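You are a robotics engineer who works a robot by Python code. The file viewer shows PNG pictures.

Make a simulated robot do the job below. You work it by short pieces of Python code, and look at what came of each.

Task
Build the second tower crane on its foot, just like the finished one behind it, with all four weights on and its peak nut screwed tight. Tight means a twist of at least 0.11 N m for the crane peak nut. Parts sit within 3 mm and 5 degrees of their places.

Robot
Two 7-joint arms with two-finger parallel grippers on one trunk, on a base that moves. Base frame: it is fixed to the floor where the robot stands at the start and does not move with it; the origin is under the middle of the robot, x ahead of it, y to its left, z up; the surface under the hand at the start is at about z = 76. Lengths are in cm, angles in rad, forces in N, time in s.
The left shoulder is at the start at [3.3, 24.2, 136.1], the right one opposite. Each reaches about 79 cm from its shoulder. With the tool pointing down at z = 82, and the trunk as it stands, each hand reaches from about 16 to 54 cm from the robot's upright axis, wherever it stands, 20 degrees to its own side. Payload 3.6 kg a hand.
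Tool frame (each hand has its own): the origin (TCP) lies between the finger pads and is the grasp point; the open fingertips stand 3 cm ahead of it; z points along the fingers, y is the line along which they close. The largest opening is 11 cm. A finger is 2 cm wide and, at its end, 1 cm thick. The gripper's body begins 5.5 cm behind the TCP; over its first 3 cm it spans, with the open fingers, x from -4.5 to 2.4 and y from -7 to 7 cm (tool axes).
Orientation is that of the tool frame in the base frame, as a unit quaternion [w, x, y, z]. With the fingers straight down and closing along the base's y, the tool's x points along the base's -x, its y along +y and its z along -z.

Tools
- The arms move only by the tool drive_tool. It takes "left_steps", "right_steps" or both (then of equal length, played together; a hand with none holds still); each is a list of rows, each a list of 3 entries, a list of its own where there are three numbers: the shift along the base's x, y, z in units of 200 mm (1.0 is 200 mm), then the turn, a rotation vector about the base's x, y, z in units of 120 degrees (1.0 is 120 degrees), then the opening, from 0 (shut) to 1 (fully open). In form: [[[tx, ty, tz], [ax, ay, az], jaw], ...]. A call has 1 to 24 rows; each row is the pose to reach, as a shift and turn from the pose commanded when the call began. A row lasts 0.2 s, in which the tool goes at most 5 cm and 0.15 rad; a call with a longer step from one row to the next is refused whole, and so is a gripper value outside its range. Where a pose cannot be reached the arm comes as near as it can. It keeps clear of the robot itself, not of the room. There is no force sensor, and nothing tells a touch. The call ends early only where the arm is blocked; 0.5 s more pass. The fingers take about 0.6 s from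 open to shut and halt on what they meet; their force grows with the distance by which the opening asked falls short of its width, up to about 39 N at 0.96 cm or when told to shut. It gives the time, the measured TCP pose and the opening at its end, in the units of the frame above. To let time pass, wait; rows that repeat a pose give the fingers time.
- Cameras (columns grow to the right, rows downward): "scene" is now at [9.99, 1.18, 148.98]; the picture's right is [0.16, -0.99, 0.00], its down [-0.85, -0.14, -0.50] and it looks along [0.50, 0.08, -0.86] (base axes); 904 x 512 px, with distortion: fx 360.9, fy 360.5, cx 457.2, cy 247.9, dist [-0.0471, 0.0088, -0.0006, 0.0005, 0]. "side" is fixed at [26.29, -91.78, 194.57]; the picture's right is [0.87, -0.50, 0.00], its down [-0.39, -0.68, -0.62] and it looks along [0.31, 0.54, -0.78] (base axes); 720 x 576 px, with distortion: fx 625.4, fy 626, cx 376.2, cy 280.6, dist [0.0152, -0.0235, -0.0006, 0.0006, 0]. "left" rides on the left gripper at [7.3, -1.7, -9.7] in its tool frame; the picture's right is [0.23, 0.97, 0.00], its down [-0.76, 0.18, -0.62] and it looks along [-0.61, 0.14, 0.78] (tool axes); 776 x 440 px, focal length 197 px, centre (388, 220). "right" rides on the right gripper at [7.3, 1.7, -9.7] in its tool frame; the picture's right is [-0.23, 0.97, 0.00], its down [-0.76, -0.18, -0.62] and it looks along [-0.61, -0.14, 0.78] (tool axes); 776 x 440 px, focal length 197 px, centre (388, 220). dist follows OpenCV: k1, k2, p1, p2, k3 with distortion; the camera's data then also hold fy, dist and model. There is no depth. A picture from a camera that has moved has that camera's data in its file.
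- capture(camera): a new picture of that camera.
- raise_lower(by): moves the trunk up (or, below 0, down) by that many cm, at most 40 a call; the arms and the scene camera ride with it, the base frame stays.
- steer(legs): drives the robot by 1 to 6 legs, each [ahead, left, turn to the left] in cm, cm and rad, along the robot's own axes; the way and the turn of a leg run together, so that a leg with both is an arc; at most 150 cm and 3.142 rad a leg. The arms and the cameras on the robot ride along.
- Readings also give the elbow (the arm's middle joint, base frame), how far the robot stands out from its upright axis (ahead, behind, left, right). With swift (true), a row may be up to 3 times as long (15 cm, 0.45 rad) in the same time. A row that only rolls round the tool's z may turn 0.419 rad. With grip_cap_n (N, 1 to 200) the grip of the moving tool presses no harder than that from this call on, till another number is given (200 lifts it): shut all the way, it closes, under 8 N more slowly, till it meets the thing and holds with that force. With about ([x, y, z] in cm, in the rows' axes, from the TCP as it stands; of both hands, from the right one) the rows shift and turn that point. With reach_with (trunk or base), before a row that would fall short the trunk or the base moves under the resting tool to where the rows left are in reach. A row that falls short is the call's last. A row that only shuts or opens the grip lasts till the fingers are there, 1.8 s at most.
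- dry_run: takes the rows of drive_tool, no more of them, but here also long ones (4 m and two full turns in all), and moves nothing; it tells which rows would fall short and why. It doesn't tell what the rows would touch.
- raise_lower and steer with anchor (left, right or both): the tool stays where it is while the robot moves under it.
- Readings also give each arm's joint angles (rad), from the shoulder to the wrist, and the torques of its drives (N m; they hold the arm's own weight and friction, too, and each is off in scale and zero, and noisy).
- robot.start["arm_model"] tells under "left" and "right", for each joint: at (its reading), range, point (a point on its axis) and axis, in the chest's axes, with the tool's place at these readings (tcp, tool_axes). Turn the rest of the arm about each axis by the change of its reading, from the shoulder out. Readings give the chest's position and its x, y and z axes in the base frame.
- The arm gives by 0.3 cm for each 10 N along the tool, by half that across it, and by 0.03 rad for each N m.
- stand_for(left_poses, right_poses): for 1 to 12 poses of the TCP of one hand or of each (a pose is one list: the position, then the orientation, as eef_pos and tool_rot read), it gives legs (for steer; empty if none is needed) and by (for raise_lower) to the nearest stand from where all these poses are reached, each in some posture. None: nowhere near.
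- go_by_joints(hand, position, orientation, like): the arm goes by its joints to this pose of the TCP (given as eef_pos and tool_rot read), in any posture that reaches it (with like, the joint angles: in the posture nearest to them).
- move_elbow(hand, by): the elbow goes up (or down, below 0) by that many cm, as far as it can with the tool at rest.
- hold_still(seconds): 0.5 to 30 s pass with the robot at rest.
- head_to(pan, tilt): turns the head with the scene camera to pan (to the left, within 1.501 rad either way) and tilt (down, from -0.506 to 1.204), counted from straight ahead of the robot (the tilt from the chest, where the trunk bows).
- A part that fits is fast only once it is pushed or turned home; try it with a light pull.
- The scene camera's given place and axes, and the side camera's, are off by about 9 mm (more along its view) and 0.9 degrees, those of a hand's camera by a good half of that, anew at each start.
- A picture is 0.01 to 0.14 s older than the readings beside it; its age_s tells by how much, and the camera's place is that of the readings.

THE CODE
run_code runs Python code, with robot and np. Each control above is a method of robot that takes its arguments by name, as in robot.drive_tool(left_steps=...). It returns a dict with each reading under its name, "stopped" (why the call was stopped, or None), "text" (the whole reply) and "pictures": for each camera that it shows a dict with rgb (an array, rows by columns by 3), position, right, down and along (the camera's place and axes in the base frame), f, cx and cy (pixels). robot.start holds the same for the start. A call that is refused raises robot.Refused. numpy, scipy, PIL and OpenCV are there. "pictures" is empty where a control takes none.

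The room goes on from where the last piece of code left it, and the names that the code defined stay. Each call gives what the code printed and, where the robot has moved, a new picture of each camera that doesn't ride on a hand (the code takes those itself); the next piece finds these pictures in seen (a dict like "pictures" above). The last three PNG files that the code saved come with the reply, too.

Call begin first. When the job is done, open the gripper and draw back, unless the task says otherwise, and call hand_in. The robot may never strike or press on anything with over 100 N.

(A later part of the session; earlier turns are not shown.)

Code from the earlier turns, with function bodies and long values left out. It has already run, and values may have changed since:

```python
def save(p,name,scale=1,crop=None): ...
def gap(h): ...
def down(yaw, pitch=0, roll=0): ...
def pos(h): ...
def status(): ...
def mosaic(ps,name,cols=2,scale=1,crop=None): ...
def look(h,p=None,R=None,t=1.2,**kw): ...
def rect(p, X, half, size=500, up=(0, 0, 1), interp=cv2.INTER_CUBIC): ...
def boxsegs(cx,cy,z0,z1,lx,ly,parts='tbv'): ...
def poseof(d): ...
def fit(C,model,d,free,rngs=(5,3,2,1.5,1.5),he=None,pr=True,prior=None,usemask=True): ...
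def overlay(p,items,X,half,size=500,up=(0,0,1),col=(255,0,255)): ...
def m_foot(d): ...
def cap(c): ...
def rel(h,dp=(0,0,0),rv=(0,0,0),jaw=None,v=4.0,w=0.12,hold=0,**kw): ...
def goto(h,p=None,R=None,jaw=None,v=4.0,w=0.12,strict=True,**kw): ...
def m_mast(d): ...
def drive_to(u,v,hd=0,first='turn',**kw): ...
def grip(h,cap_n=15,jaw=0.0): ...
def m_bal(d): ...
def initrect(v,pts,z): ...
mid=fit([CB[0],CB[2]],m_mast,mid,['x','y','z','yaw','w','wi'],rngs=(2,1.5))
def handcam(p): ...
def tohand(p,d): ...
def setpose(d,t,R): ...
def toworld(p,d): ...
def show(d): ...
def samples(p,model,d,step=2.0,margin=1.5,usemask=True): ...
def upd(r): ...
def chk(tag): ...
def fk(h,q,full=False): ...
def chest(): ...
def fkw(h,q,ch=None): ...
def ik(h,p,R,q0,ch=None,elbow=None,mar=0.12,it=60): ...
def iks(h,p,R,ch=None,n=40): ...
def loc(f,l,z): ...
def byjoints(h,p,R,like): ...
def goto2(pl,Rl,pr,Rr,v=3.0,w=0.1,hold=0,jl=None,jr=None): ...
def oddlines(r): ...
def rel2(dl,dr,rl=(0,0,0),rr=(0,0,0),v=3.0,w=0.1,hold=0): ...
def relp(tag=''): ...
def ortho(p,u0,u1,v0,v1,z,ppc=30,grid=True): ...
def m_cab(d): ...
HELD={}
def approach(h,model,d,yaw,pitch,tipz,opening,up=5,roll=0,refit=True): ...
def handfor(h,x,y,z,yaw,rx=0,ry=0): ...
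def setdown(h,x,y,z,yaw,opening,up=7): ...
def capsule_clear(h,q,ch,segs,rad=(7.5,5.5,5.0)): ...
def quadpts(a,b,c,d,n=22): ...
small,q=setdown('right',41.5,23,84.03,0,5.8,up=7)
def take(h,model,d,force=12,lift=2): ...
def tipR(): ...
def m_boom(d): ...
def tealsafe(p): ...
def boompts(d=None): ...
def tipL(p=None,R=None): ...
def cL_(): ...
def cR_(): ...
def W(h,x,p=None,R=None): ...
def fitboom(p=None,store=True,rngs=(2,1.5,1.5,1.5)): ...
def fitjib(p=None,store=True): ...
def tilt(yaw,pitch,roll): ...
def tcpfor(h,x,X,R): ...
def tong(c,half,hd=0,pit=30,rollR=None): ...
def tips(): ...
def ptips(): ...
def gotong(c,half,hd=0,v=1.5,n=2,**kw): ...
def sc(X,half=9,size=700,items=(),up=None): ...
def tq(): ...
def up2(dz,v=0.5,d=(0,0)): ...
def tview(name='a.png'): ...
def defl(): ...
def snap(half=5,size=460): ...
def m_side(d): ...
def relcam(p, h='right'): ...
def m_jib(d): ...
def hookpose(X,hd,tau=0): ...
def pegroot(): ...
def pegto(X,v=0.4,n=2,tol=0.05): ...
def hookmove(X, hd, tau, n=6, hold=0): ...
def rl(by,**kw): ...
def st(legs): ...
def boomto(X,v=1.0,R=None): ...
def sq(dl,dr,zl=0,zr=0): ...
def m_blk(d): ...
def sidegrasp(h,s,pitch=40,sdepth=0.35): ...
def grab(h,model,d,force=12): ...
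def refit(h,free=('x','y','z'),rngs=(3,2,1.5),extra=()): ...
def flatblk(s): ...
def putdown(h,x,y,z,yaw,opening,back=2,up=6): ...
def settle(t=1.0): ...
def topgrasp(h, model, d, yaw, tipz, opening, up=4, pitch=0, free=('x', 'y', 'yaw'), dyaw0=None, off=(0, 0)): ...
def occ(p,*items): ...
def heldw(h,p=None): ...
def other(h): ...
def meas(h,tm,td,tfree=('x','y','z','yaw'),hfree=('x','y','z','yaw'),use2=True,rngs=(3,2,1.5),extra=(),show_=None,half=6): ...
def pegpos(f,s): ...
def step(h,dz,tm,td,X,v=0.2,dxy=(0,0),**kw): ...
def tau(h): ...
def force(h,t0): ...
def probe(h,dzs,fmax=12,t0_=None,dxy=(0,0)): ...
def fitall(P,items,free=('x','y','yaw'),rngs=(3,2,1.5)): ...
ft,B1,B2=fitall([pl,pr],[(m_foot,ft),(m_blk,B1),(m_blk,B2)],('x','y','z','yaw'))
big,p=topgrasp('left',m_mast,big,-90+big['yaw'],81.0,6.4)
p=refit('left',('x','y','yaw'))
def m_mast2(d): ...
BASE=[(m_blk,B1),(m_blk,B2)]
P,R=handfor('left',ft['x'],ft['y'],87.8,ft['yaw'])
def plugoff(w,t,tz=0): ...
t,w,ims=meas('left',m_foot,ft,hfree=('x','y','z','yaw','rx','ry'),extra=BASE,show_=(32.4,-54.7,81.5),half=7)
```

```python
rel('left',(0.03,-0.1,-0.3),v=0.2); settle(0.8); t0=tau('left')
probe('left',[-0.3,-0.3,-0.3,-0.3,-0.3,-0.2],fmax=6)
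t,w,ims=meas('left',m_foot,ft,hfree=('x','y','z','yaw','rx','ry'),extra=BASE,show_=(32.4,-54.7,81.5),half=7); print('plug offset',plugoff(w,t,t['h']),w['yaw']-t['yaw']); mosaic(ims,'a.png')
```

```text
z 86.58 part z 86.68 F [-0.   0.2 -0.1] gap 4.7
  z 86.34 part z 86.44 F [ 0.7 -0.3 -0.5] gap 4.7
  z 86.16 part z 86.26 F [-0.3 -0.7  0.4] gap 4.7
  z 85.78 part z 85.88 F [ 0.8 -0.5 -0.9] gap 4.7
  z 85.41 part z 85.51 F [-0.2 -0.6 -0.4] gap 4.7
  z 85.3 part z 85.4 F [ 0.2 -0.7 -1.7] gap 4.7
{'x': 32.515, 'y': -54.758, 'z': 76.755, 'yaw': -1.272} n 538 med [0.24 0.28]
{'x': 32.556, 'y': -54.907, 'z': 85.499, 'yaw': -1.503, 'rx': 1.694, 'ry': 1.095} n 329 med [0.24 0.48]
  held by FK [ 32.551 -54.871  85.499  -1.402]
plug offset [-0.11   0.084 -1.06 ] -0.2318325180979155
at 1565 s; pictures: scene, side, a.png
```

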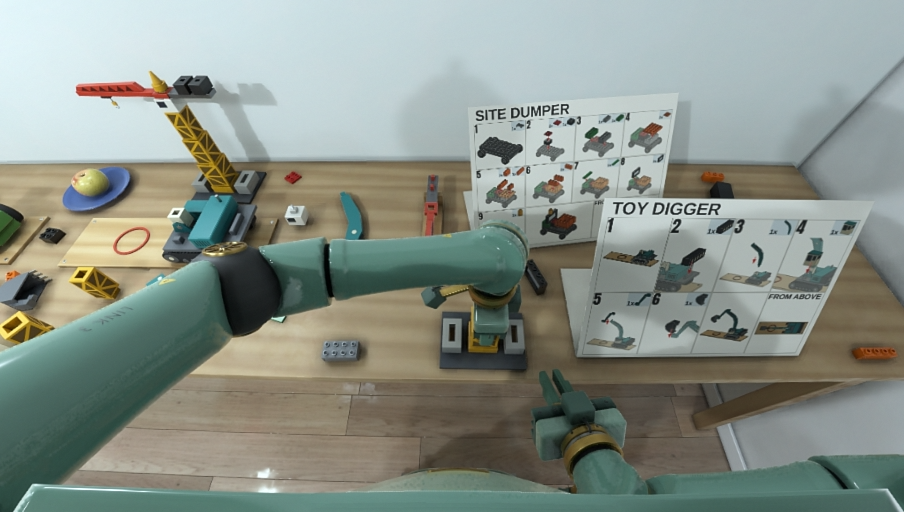

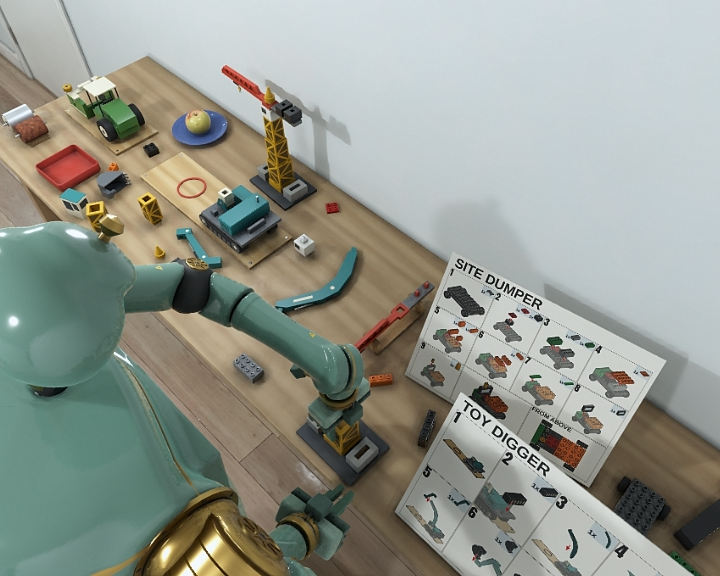

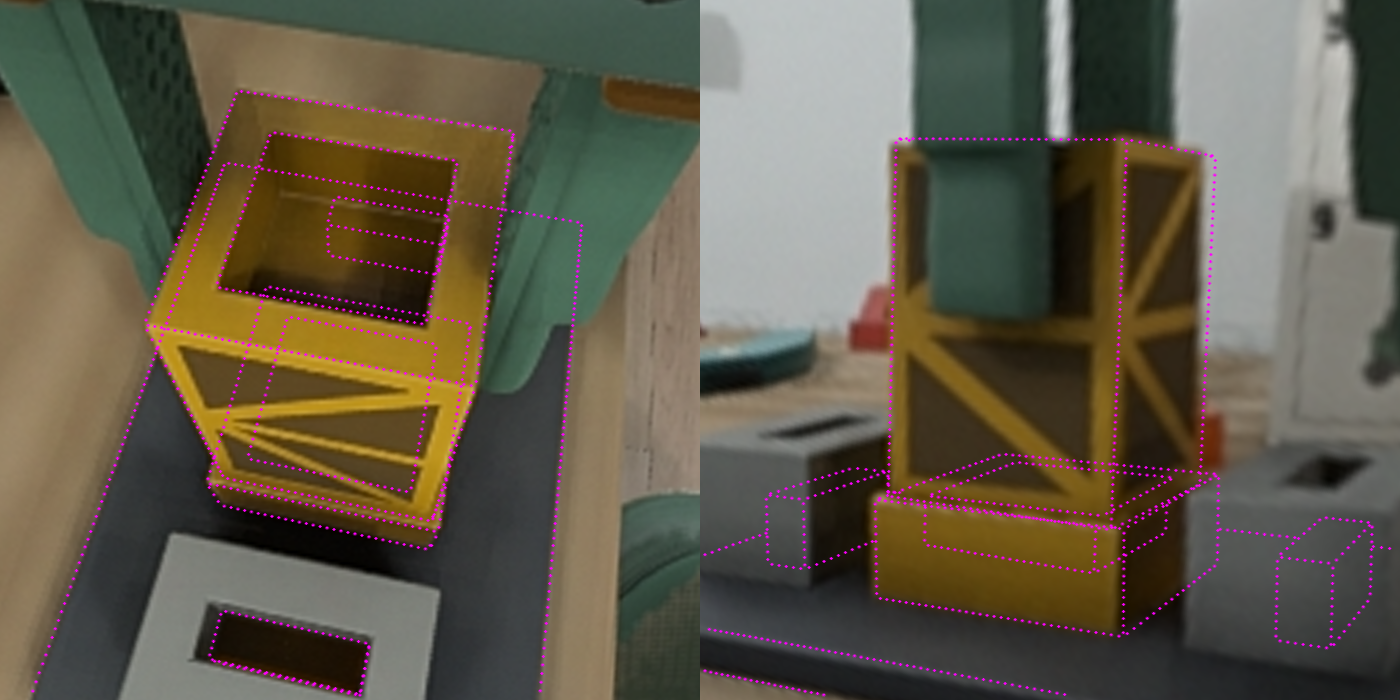

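```python
rel('left',(0,0,0),grip_cap_n=25,hold=2); probe('left',[-0.2,-0.2,-0.2,-0.2],fmax=18)
print('pull'); zc=pos('left')[2]
for k in range(8):
    probe('left',[0.2],fmax=30)
    if pos('left')[2]>zc+0.25 or force('left',t0)[2]>3.5: break
t,w,ims=meas('left',m_foot,ft,hfree=('x','y','z','yaw'),extra=BASE,show_=(32.4,-54.7,81.5),half=7); print('plug offset',plugoff(w,t,t['h']),w['yaw']-t['yaw']); mosaic(ims,'a.png')
```

```text
z 85.29 part z 85.39 F [-0.7 -1.8 -9.8] gap 4.63
  z 85.29 part z 85.39 F [ -0.6  -2.6 -13.8] gap 4.63
  z 85.28 part z 85.38 F [  0.3  -4.5 -19.7] gap 4.63
pull
  z 85.29 part z 85.39 F [ -0.6  -3.  -12.3] gap 4.63
  z 85.29 part z 85.39 F [ 0.7 -1.7 -7.3] gap 4.63
  z 85.29 part z 85.39 F [ 1.1 -1.7 -4.8] gap 4.63
  z 85.55 part z 85.65 F [ 0.8 -0.5 -0.2] gap 4.63
{'x': 32.512, 'y': -54.758, 'z': 76.846, 'yaw': -1.193} n 538 med [0.26 0.25]
{'x': 32.548, 'y': -54.876, 'z': 85.714, 'yaw': -0.881} n 326 med [0.22 0.61]
  held by FK [ 32.549 -54.877  85.715  -1.296]
plug offset [ 0.009 -0.075 -0.942] 0.31208916003095966
at 1573 s; pictures: scene, side, a.png
```

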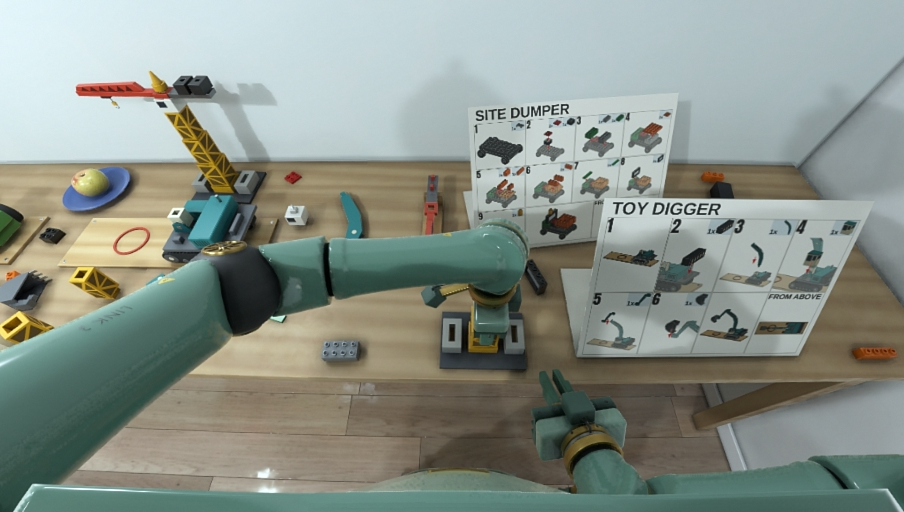

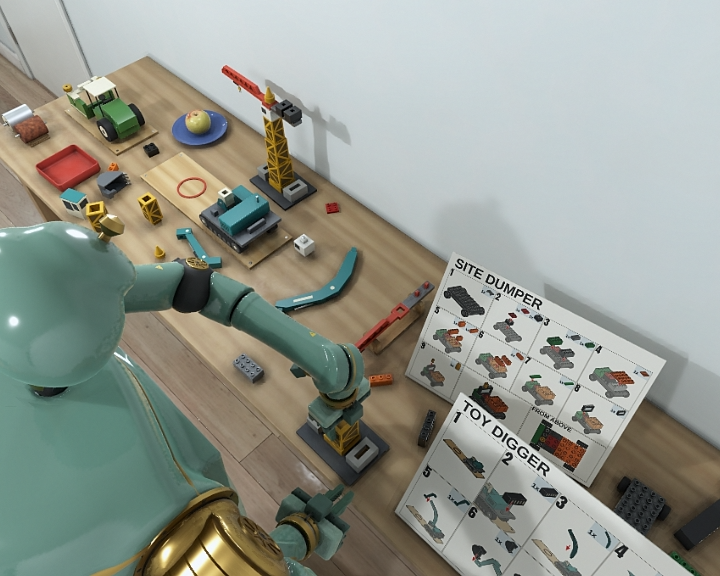

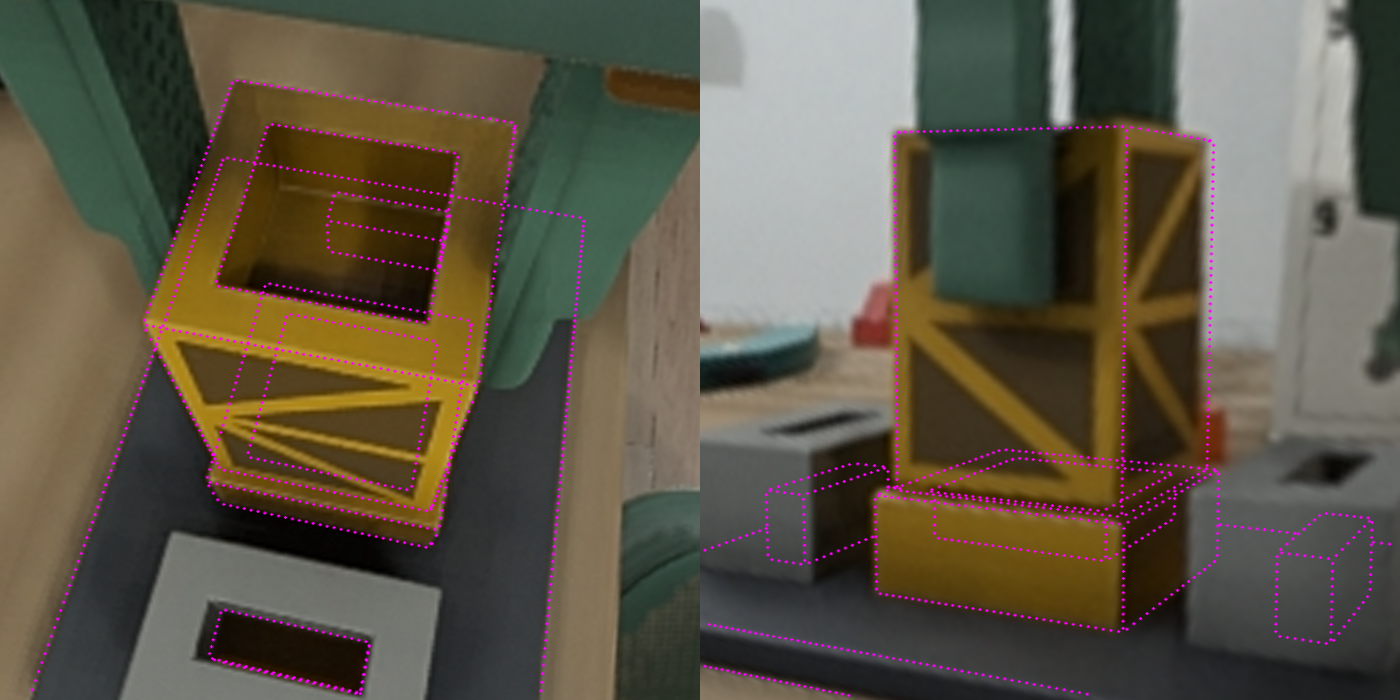

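```python
pa=cap('right'); probe('left',[0.3],fmax=30); settle(0.5); pb=cap('right')
t,w,ims=meas('left',m_foot,ft,hfree=('x','y','z','yaw'),extra=BASE); print('plug offset',plugoff(w,t,t['h']))
probe('left',[-0.3,-0.25,-0.1],fmax=8); settle(0.5); pc=cap('right')
mosaic([rect(p,(31,-54.7,78.8),4.5,600) for p in(pa,pb,pc)],'a.png',cols=3)
```

```text
z 85.85 part z 85.95 F [ 1.  -0.7 -0.6] gap 4.63
{'x': 32.477, 'y': -54.69, 'z': 76.863, 'yaw': -1.153} n 539 med [0.2  0.31]
{'x': 32.515, 'y': -54.84, 'z': 85.923, 'yaw': -0.585} n 389 med [0.2  0.72]
  held by FK [ 32.505 -54.814  85.96   -1.29 ]
plug offset [-0.001 -0.1   -0.749]
  z 85.49 part z 85.59 F [ 0.9 -0.7 -0.4] gap 4.63
  z 85.32 part z 85.42 F [ 1.4 -1.7 -5.4] gap 4.63
  z 85.31 part z 85.41 F [ 1.5 -2.  -7. ] gap 4.63
at 1579 s; pictures: scene, side, a.png
```

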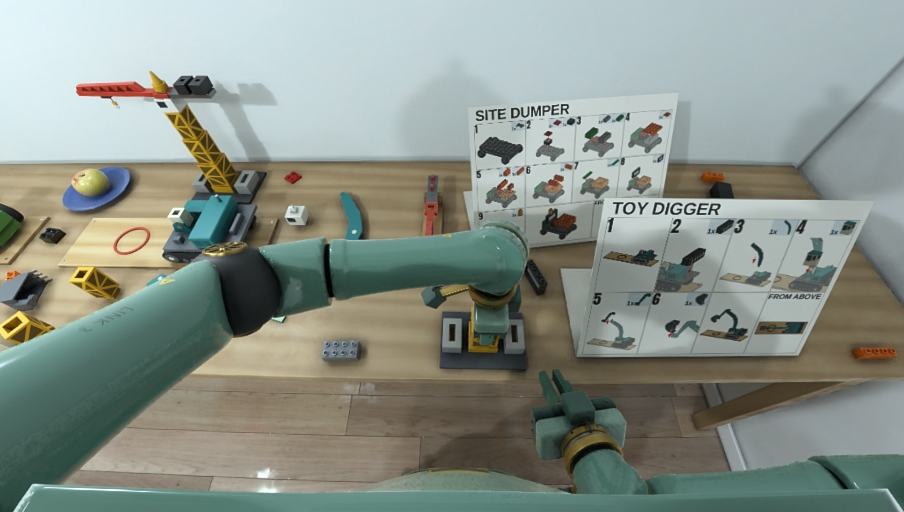

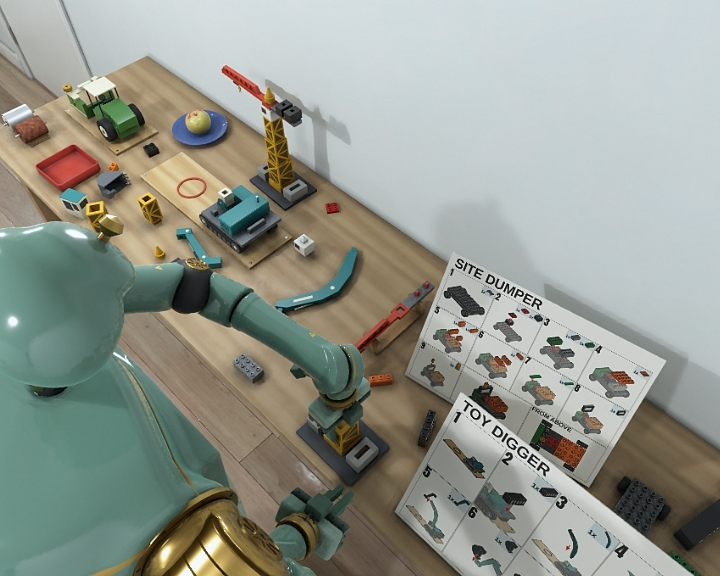

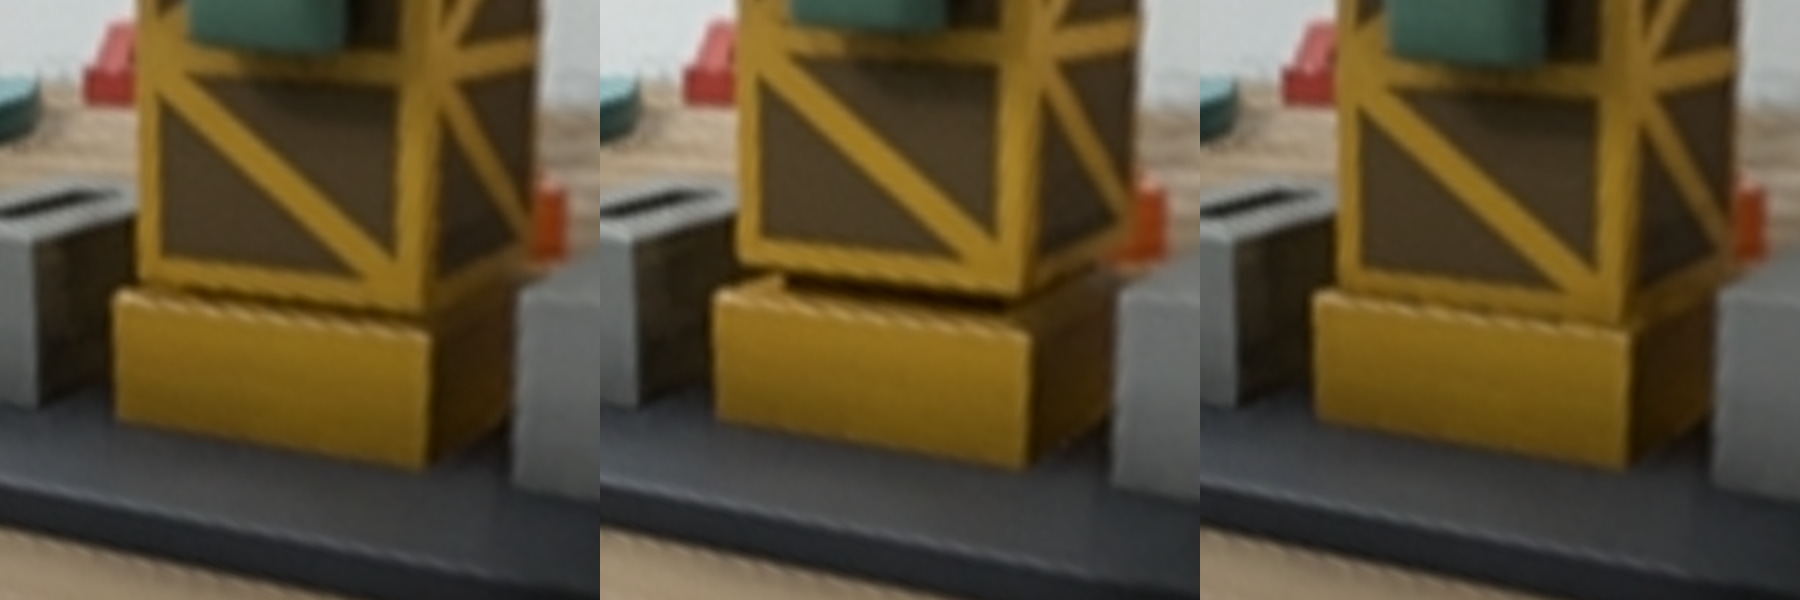

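```python
probe('left',[0.17],fmax=30); rel('left',jaw=6.4/11,hold=3); settle(0.5); rel('left',(0,0,7),v=1.5); m_,M1=heldw('left'); del HELD['left']; settle(1.0)
M1={**M1,'x':32.5,'y':-54.78,'z':85.5,'rx':0,'ry':0,'H':6.75}
pl=cap('left'); pr=cap('right')
for q in(pl,pr): occ(q,*BASE)
M1=fit([pl,pr],m_mast,M1,['x','y','z','yaw'],rngs=(3,2,1.5)); M1=fit([pl,pr],m_mast,M1,['x','y','z','yaw','w','wi'],rngs=(1.5,1.5))
for q in(pl,pr): occ(q,(m_mast,M1),*BASE)
ft=fit([pl,pr],m_foot,ft,['x','y','z','yaw'],rngs=(3,2,1.5))
mosaic([overlay(q,[(m_foot,ft),(m_mast,M1)],(32.4,-54.7,82),7,600) for q in(pl,pr)],'a.png')
goto('left',(36,-30,96),down(-90,0),v=3); goto('right',(21,-66,88),down(15,42),v=2.5)
drive_to(-6,6,0); status()
p=look('left',(31.5,27,93),down(-90+mid['yaw'],0),v=2.5,jaw=5.8/11)
mid=fit([p],m_mast,{**mid,'z':84.03,'rx':0,'ry':0},['x','y','yaw'],rngs=(4,3,2,1.5)); save(overlay(p,[(m_mast,mid)],(31,29,81),9,600),'b.png')
```

```text
z 85.32 part z 85.42 F [ 1.4 -1.6 -4. ] gap 4.63
{'x': 32.512, 'y': -54.852, 'z': 85.56, 'yaw': -1.122} n 333 med [0.18 0.41]
{'x': 32.511, 'y': -54.847, 'z': 85.553, 'yaw': -1.264, 'w': 4.758, 'wi': 3.063} n 317 med [0.22 0.23]
{'x': 32.48, 'y': -54.827, 'z': 76.865, 'yaw': -1.36} n 527 med [0.16 0.33]
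robot at [-6.037  6.112  0.017]
t 1591.0 robot [-6.037  6.112  0.017] chest [ -3.367   6.258 128.54 ] travel [-39.9, 36.4]
left [35.141 26.629 96.06 ] z [ 0.001 -0.004 -1.   ] y [ 1.    -0.005  0.001] gap 6.37 elbow [ 19.411  50.7   117.51 ] q [1.141, 0.806, -1.379, 1.927, 1.768, -1.838, 0.101]
right [20.225 -9.436 87.75 ] z [ 0.649  0.178 -0.74 ] y [-0.262  0.965  0.002] gap 1.05 elbow [  7.184 -41.044 109.   ] q [0.487, 0.915, -1.658, 2.351, 0.052, -1.529, 1.929]
{'x': 30.825, 'y': 29.363, 'yaw': -30.78} n 160 med [0.14]
at 1594 s; pictures: scene, side, a.png, b.png
```

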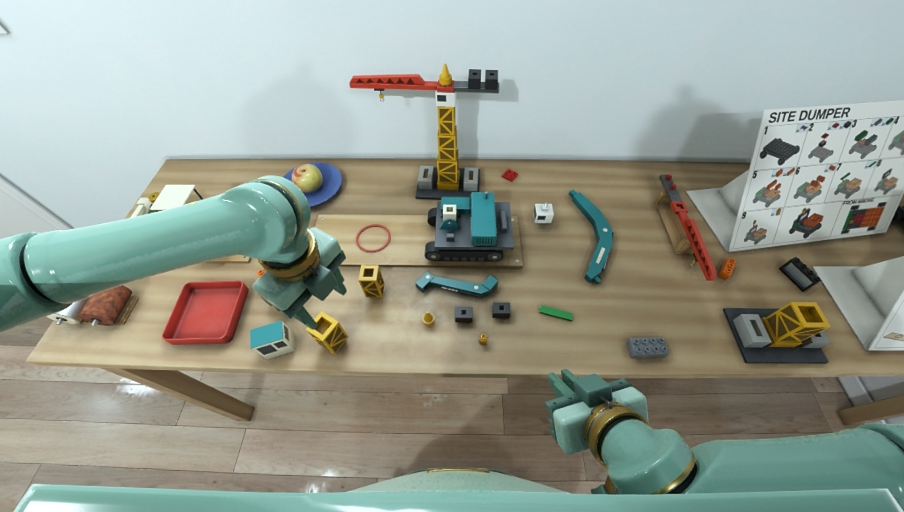

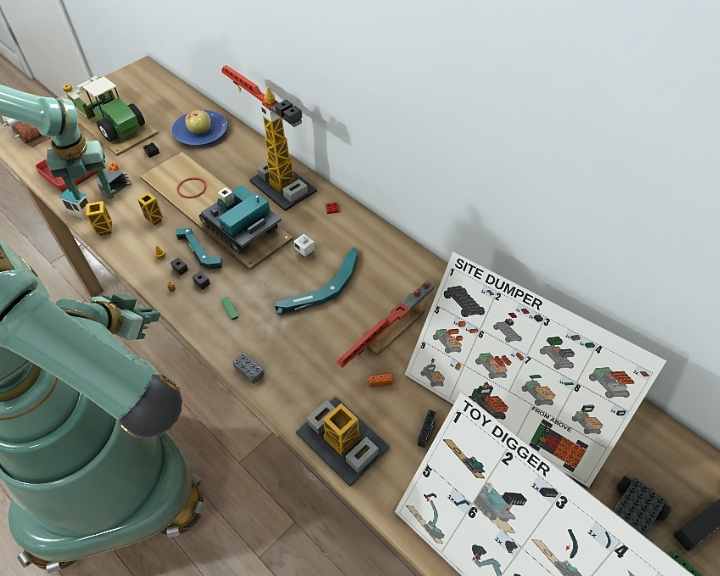

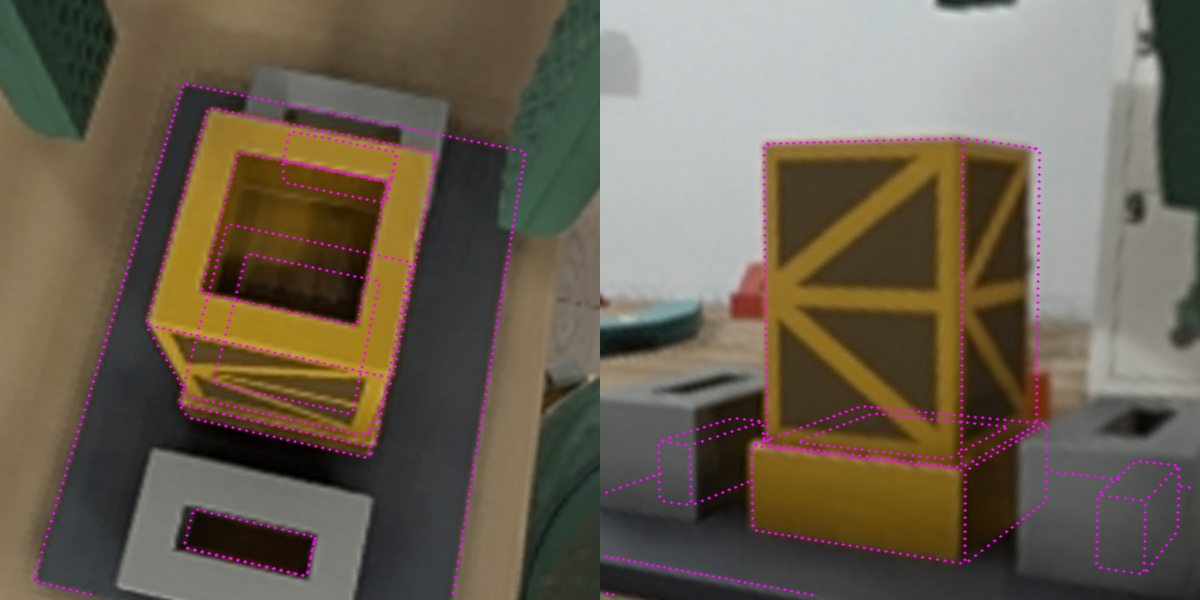

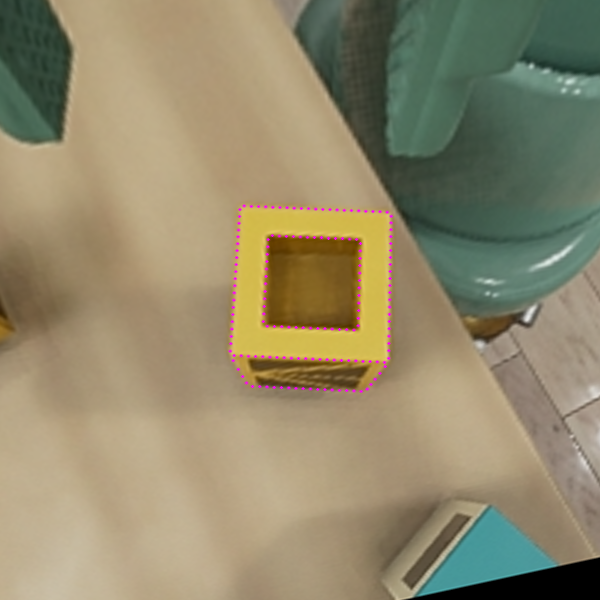

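```python
mid,p=topgrasp('left',m_mast,mid,-90+mid['yaw'],81.0,5.7)
grab('left',m_mast,mid); rel('left',(0,0,1.5),v=0.7); settle(0.8); p=refit('left',('x','y','yaw')); print(gap('left'))
goto('left',(33.5,29,89.5),None,v=2); goto('left',(34.5,22,89.5),down(-90,0),v=2,w=0.08); goto('left',(36,19,89.5),None,v=2); print(gap('left'))
drive_to(-5.5,-22,0); print(gap('left')); drive_to(-5.5,-50,0); print(gap('left')); status()
HELD['left']=(m_mast2,{**HELD['left'][1],'pl':1.0,'pw':3.0,'H':6.75})
goto('left',(35,-40,96.5),None,v=2)
goto('right',(21.5,-65,92),down(8,55),v=2)
P,R=handfor('left',M1['x'],M1['y'],M1['z']+8.0+1.0,M1['yaw']); print(P,R[:,1])
goto('left',P+[0,0,1.7],R,v=1.5); goto('left',P,R,v=0.5); settle(1.2)
t,w,ims=meas('left',m_mast,M1,hfree=('x','y','z','yaw'),extra=BASE,show_=(32.4,-54.7,88.5),half=7); print('plug offset',plugoff(w,t),w['yaw']-t['yaw']); mosaic(ims,'a.png')
```

```text
{'x': 30.984, 'y': 29.415, 'yaw': -30.451} n 191 med [0.2]
{'x': 30.873, 'y': 29.325, 'yaw': -30.653} n 246 med [0.2]
offset [-0.018 -0.16   0.117] yaw err -0.19
gap 3.95
{'x': 0.113, 'y': 0.0, 'z': -0.198, 'yaw': 90.0, 'rx': -0.0, 'ry': 0.061}
{'x': 0.087, 'y': -0.007, 'yaw': 90.345} n 231 med [0.35]
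3.95
3.95
robot at [ -5.438 -22.096   0.074]
3.95
robot at [ -5.446 -49.417  -0.098]
3.95
t 1613.4 robot [ -5.446 -49.417  -0.098] chest [ -2.698 -49.253 128.62 ] travel [-39.9, 36.4]
left [ 36.629 -36.431  89.35 ] z [ 0.002  0.001 -1.   ] y [ 1.    -0.     0.002] gap 3.95 elbow [ 22.517 -11.38  112.66 ] q [1.037, 0.543, -1.415, 1.709, 1.587, -1.78, 0.131]
right [ 20.75  -64.871  87.82 ] z [ 0.647  0.178 -0.742] y [-0.262  0.965  0.003] gap 1.05 elbow [  7.643 -96.386 108.73 ] q [0.489, 0.916, -1.658, 2.353, 0.052, -1.529, 1.929]
[ 32.521 -54.761  94.751] [ 1.    -0.028  0.   ]
{'x': 32.543, 'y': -54.726, 'z': 85.451, 'yaw': 0.815} n 280 med [0.49 0.36]
{'x': 32.535, 'y': -54.731, 'z': 94.711, 'yaw': -0.906} n 339 med [0.31 0.57]
  held by FK [ 32.543 -54.795  94.586  -1.502]
plug offset [-0.026 -0.036  1.51 ] -1.7206387526883544
at 1621 s; pictures: scene, side, a.png
```

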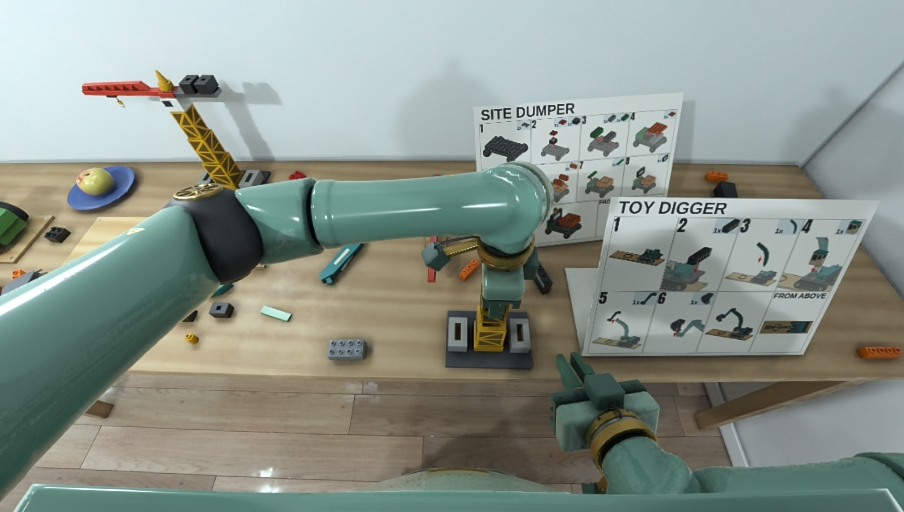

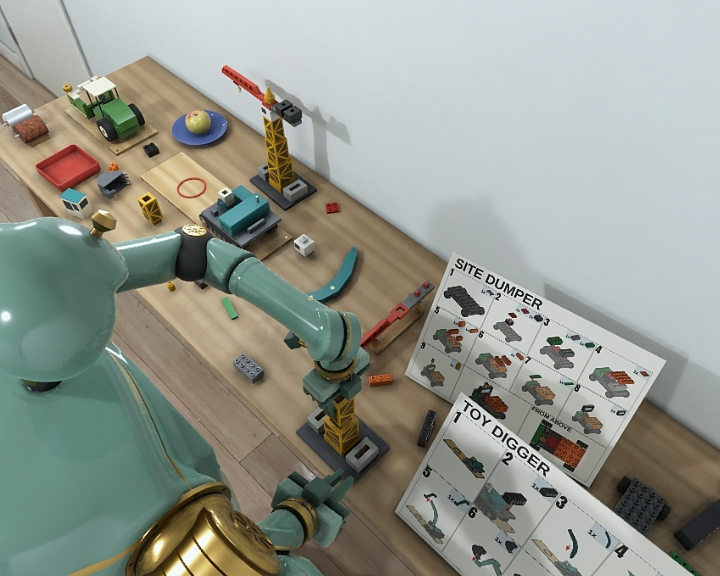

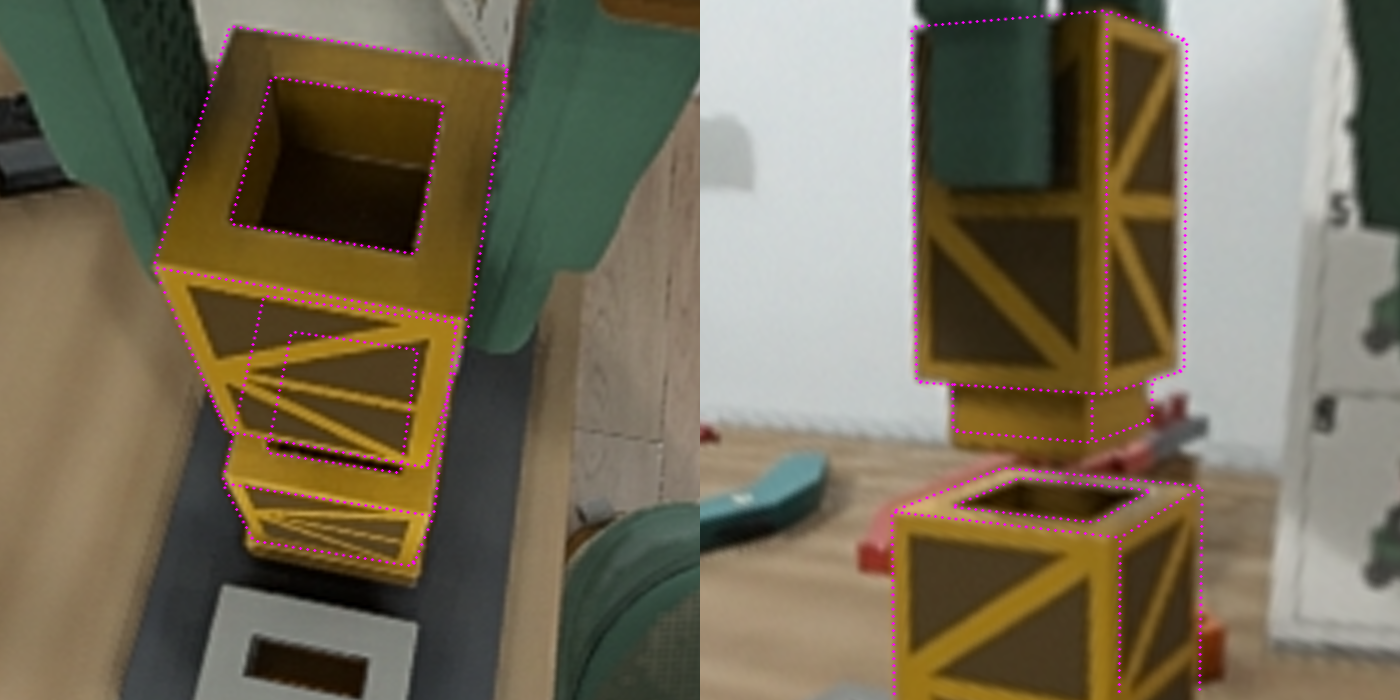

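```python
rel('left',(0,0,-0.8),v=0.2); settle(1.0); t0=tau('left')
t,w,ims=meas('left',m_mast,M1,tfree=('x','y','z'),hfree=('x','y','z'),extra=BASE,show_=(32.4,-54.7,88.5),half=7); e=plugoff(w,t); print('plug offset',e)
assert abs(e[:2]).max()<0.15
ok=probe('left',[-0.3]*5+[-0.2]*4,fmax=6)
t,w,ims=meas('left',m_mast,M1,tfree=('x','y','z'),hfree=('x','y','z'),extra=BASE,show_=(32.4,-54.7,88.5),half=7); print('plug offset',plugoff(w,t)); mosaic(ims,'a.png')
```

```text
{'x': 32.485, 'y': -54.778, 'z': 85.491} n 235 med [0.34 0.47]
{'x': 32.59, 'y': -54.862, 'z': 93.886} n 326 med [0.24 0.42]
  held by FK [ 32.594 -54.907  93.794  -1.484]
plug offset [ 0.087 -0.117  0.645]
  z 93.66 part z 93.46 F [ 0.2 -0.4 -0.1] gap 3.95
  z 93.38 part z 93.18 F [-0.   0.5  0. ] gap 3.95
  z 92.97 part z 92.77 F [0.1 0.2 0.6] gap 3.95
  z 92.83 part z 92.63 F [ 0.1 -0.5  0.4] gap 3.95
  z 92.59 part z 92.39 F [-0.1  0.3 -0.3] gap 3.95
  z 92.29 part z 92.09 F [ 0.2 -0.5 -0.5] gap 3.95
  z 92.24 part z 92.04 F [ 0.3 -0.9 -3.7] gap 3.95
  z 92.34 part z 92.14 F [ 0.3 -1.4 -8.9] gap 3.95
{'x': 32.496, 'y': -54.805, 'z': 85.528} n 204 med [0.27 0.28]
{'x': 32.558, 'y': -54.81, 'z': 92.282} n 270 med [0.33 0.59]
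  held by FK [ 32.56  -54.859  92.116  -1.403]
plug offset [ 0.065 -0.032 -0.996]
at 1633 s; pictures: scene, side, a.png
```

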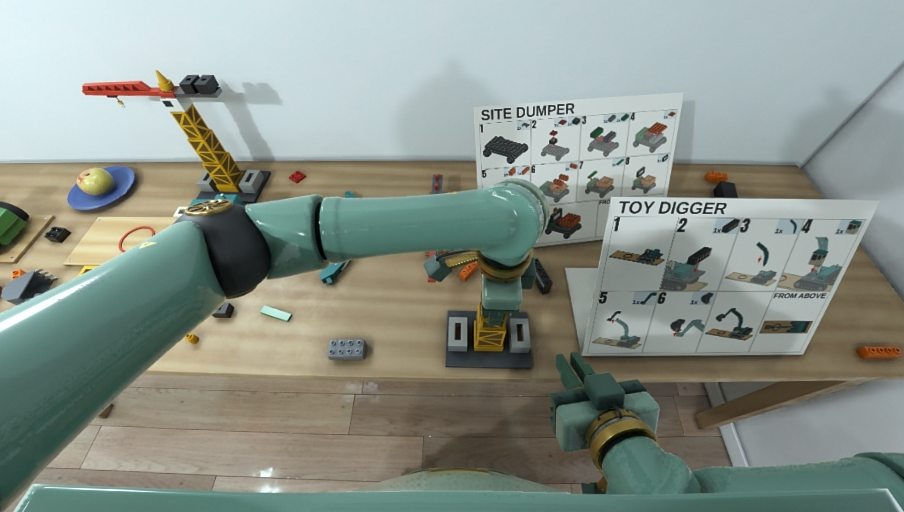

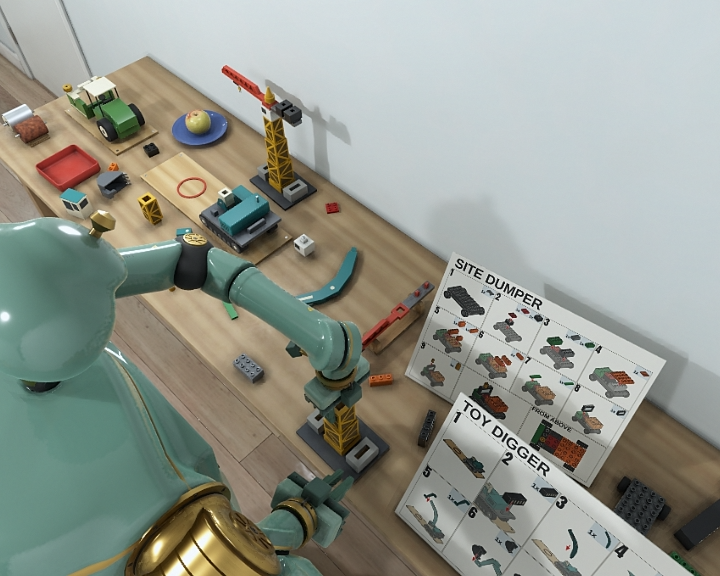

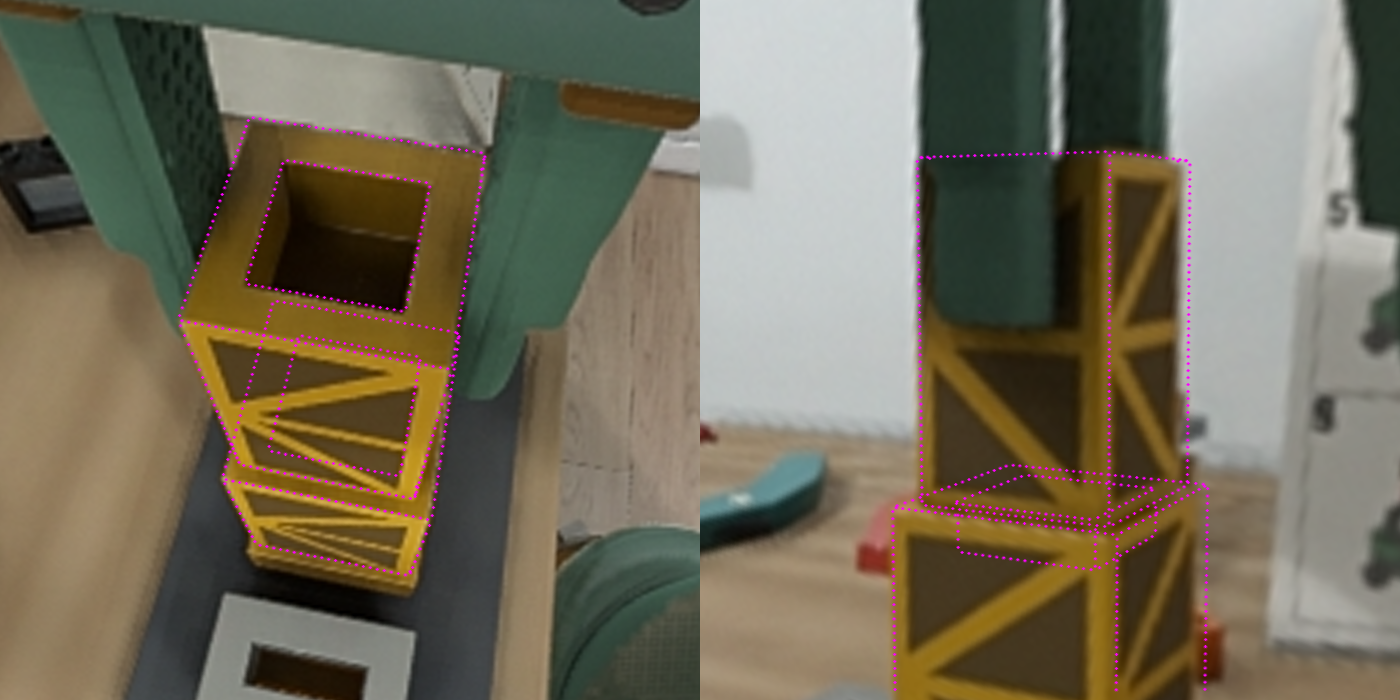

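```python
probe('left',[0.25],fmax=30); rel('left',jaw=5.7/11,hold=3); settle(0.5); rel('left',(0,0,7),v=1.5); m_,M2=heldw('left'); del HELD['left']; settle(1.0)
M2={**M2,'x':32.5,'y':-54.8,'z':92.27,'rx':0,'ry':0,'H':6.75}
pl=cap('left'); pr=cap('right')
M2=fit([pl,pr],m_mast,M2,['x','y','z','yaw'],rngs=(3,2,1.5)); M2=fit([pl,pr],m_mast,M2,['x','y','z','yaw','w','wi'],rngs=(1.5,1.5))
mosaic([overlay(q,[(m_mast,M2)],(32.4,-54.7,88),7,600) for q in(pl,pr)],'a.png')
goto('left',(38,-40,101),down(-90,0),v=3); goto('left',(40,-30,96),down(-90,0),v=3); goto('right',(21,-66,88),down(15,42),v=2.5)
drive_to(-4,2,0); status()
p=look('left',(41.5,21,93),down(-90,0),v=2.5,jaw=5.1/11)
small=fit([p],m_mast,small,['x','y','yaw'],rngs=(4,3,2,1.5))
small,p=topgrasp('left',m_mast,small,-90+small['yaw'],81.0,5.0); save(overlay(p,[(m_mast,small)],(41.5,23,81),7,600),'b.png')
```

```text
z 92.35 part z 92.15 F [ 0.4 -0.8 -3.6] gap 3.95
{'x': 32.594, 'y': -54.724, 'z': 92.255, 'yaw': 0.524} n 290 med [0.37 0.4 ]
{'x': 32.595, 'y': -54.771, 'z': 92.206, 'yaw': -0.461, 'w': 4.088, 'wi': 2.447} n 288 med [0.33 0.26]
robot at [-4.569  1.167  0.762]
t 1646.6 robot [-4.569  1.167  0.762] chest [ -1.832   1.292 128.49 ] travel [-39.8, 36.5]
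left [40.743 21.079 95.72 ] z [-0.    -0.003 -1.   ] y [ 1.     0.011 -0.   ] gap 5.66 elbow [ 22.719  43.561 115.98 ] q [1.124, 0.686, -1.297, 1.731, 1.778, -1.897, 0.026]
right [ 22.124 -15.161  88.08 ] z [ 0.65   0.18  -0.739] y [-0.267  0.964 -0.   ] gap 1.05 elbow [  8.637 -46.382 109.59 ] q [0.482, 0.955, -1.646, 2.367, 0.045, -1.51, 1.92]
{'x': 41.593, 'y': 22.985, 'yaw': 0.144} n 131 med [0.2]
{'x': 41.586, 'y': 22.92, 'yaw': 0.464} n 159 med [0.28]
{'x': 41.583, 'y': 22.88, 'yaw': -0.148} n 232 med [0.41]
offset [-0.083 -0.118 -0.003] yaw err 0.9
at 1655 s; pictures: scene, side, a.png, b.png
```

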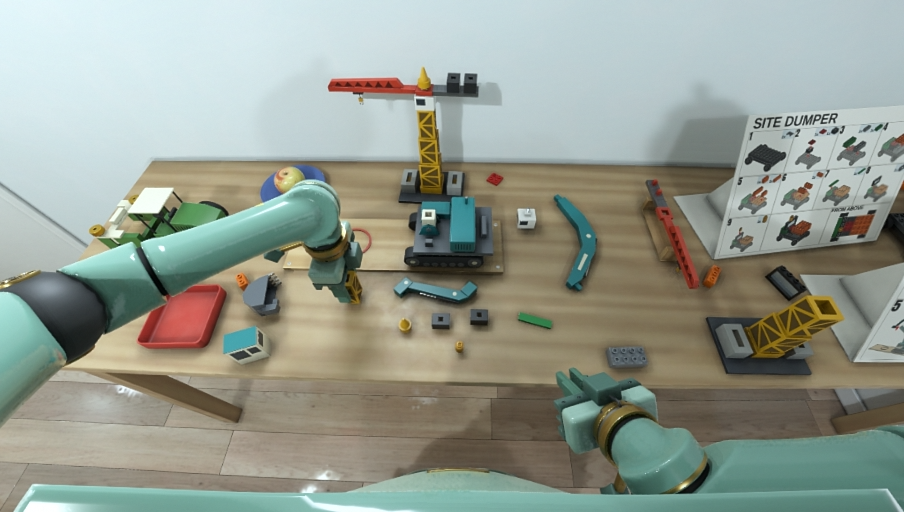

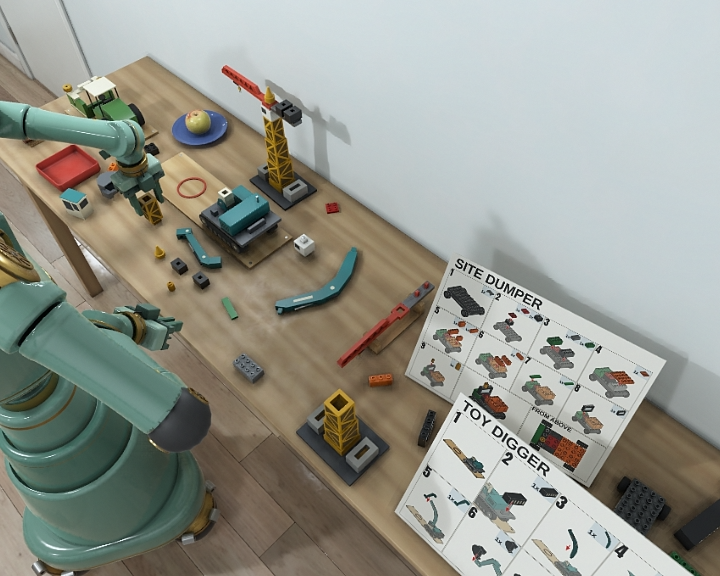

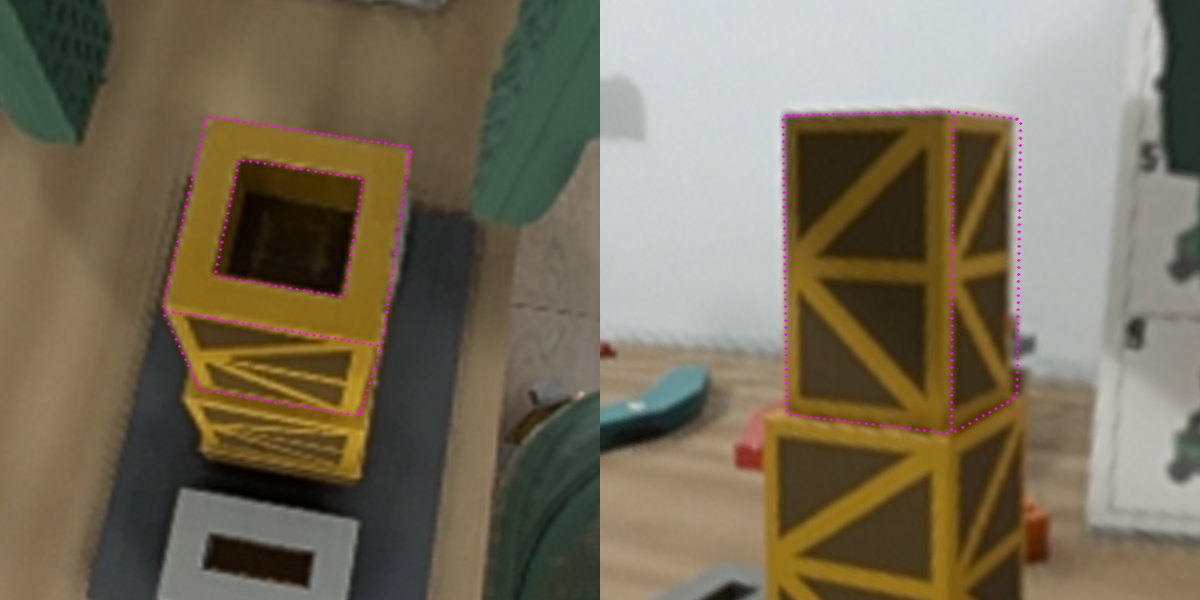

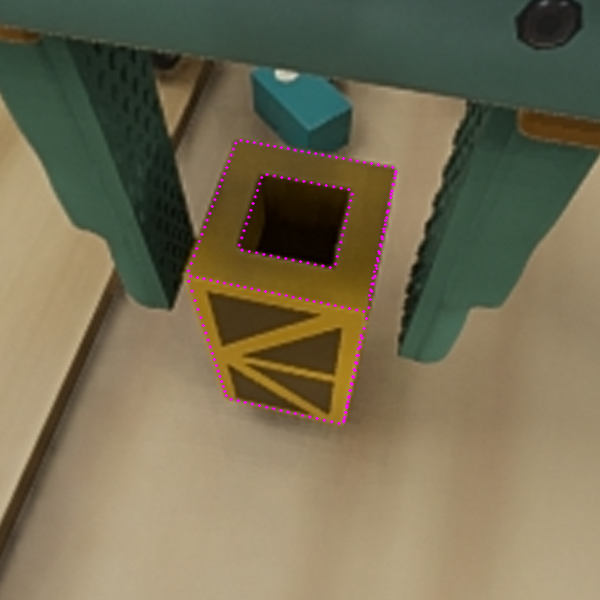

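```python
grab('left',m_mast,small); rel('left',(0,0,1.5),v=0.7); settle(0.8); p=refit('left',('x','y','yaw')); print(gap('left'))
goto('left',(40,22,89.5),None,v=2); goto('left',(37.5,15,89.5),down(-90,0),v=2); print(gap('left'))
drive_to(-6,-24,0); print(gap('left')); drive_to(-6.5,-50,0); print(gap('left')); status()
HELD['left']=(m_mast2,{**HELD['left'][1],'pl':1.0,'pw':2.37,'H':6.75})
r=upd(robot.raise_lower(by=10)); print(oddlines(r),gap('left'))
M2={**M2,'x':32.55,'y':-54.8,'z':92.25,'yaw':-1.2,'w':4.03}
goto('left',(35,-42,103),None,v=2)
goto('right',(21.5,-65,98.5),down(8,55),v=2)
P,R=handfor('left',M2['x'],M2['y'],M2['z']+8.0+0.8,M2['yaw']); print(P,R[:,1])
goto('left',P+[0,0,1.7],R,v=1.5); goto('left',P,R,v=0.5); settle(1.2)
t,w,ims=meas('left',m_mast,M2,tfree=('x','y','z'),hfree=('x','y','z'),show_=(32.4,-54.7,95),half=7); print('plug offset',plugoff(w,t),w['yaw']-t['yaw']); mosaic(ims,'a.png')
```

```text
gap 3.35
{'x': 0.073, 'y': 0.0, 'z': -0.035, 'yaw': 90.0, 'rx': -0.0, 'ry': -0.517}
{'x': 0.091, 'y': -0.001, 'yaw': 90.339} n 176 med [0.24]
3.35
3.35
robot at [ -5.795 -23.743   0.189]
3.35
robot at [ -6.831 -50.186   0.074]
3.35
t 1666.7 robot [ -6.831 -50.186   0.074] chest [ -4.059 -49.873 128.46 ] travel [-39.8, 36.5]
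left [ 35.506 -36.788  89.49 ] z [-0.004  0.002 -1.   ] y [ 1.    -0.016 -0.004] gap 3.35 elbow [ 21.077 -12.018 112.1  ] q [1.004, 0.538, -1.361, 1.7, 1.593, -1.822, 0.108]
right [ 19.643 -66.509  87.93 ] z [ 0.651  0.171 -0.74 ] y [-0.256  0.967 -0.002] gap 1.05 elbow [  5.997 -97.838 109.44 ] q [0.482, 0.955, -1.646, 2.367, 0.045, -1.51, 1.92]
[] 3.35
[ 32.554 -54.71  101.085] [ 1.    -0.027  0.   ]
{'x': 32.453, 'y': -54.867, 'z': 92.266} n 248 med [0.57 0.46]
{'x': 32.576, 'y': -54.877, 'z': 101.09} n 276 med [0.24 0.55]
  held by FK [ 32.605 -54.983 100.95   -1.052]
plug offset [0.15  0.006 1.075] 0.14814002252556957
at 1675 s; pictures: scene, side, a.png
```

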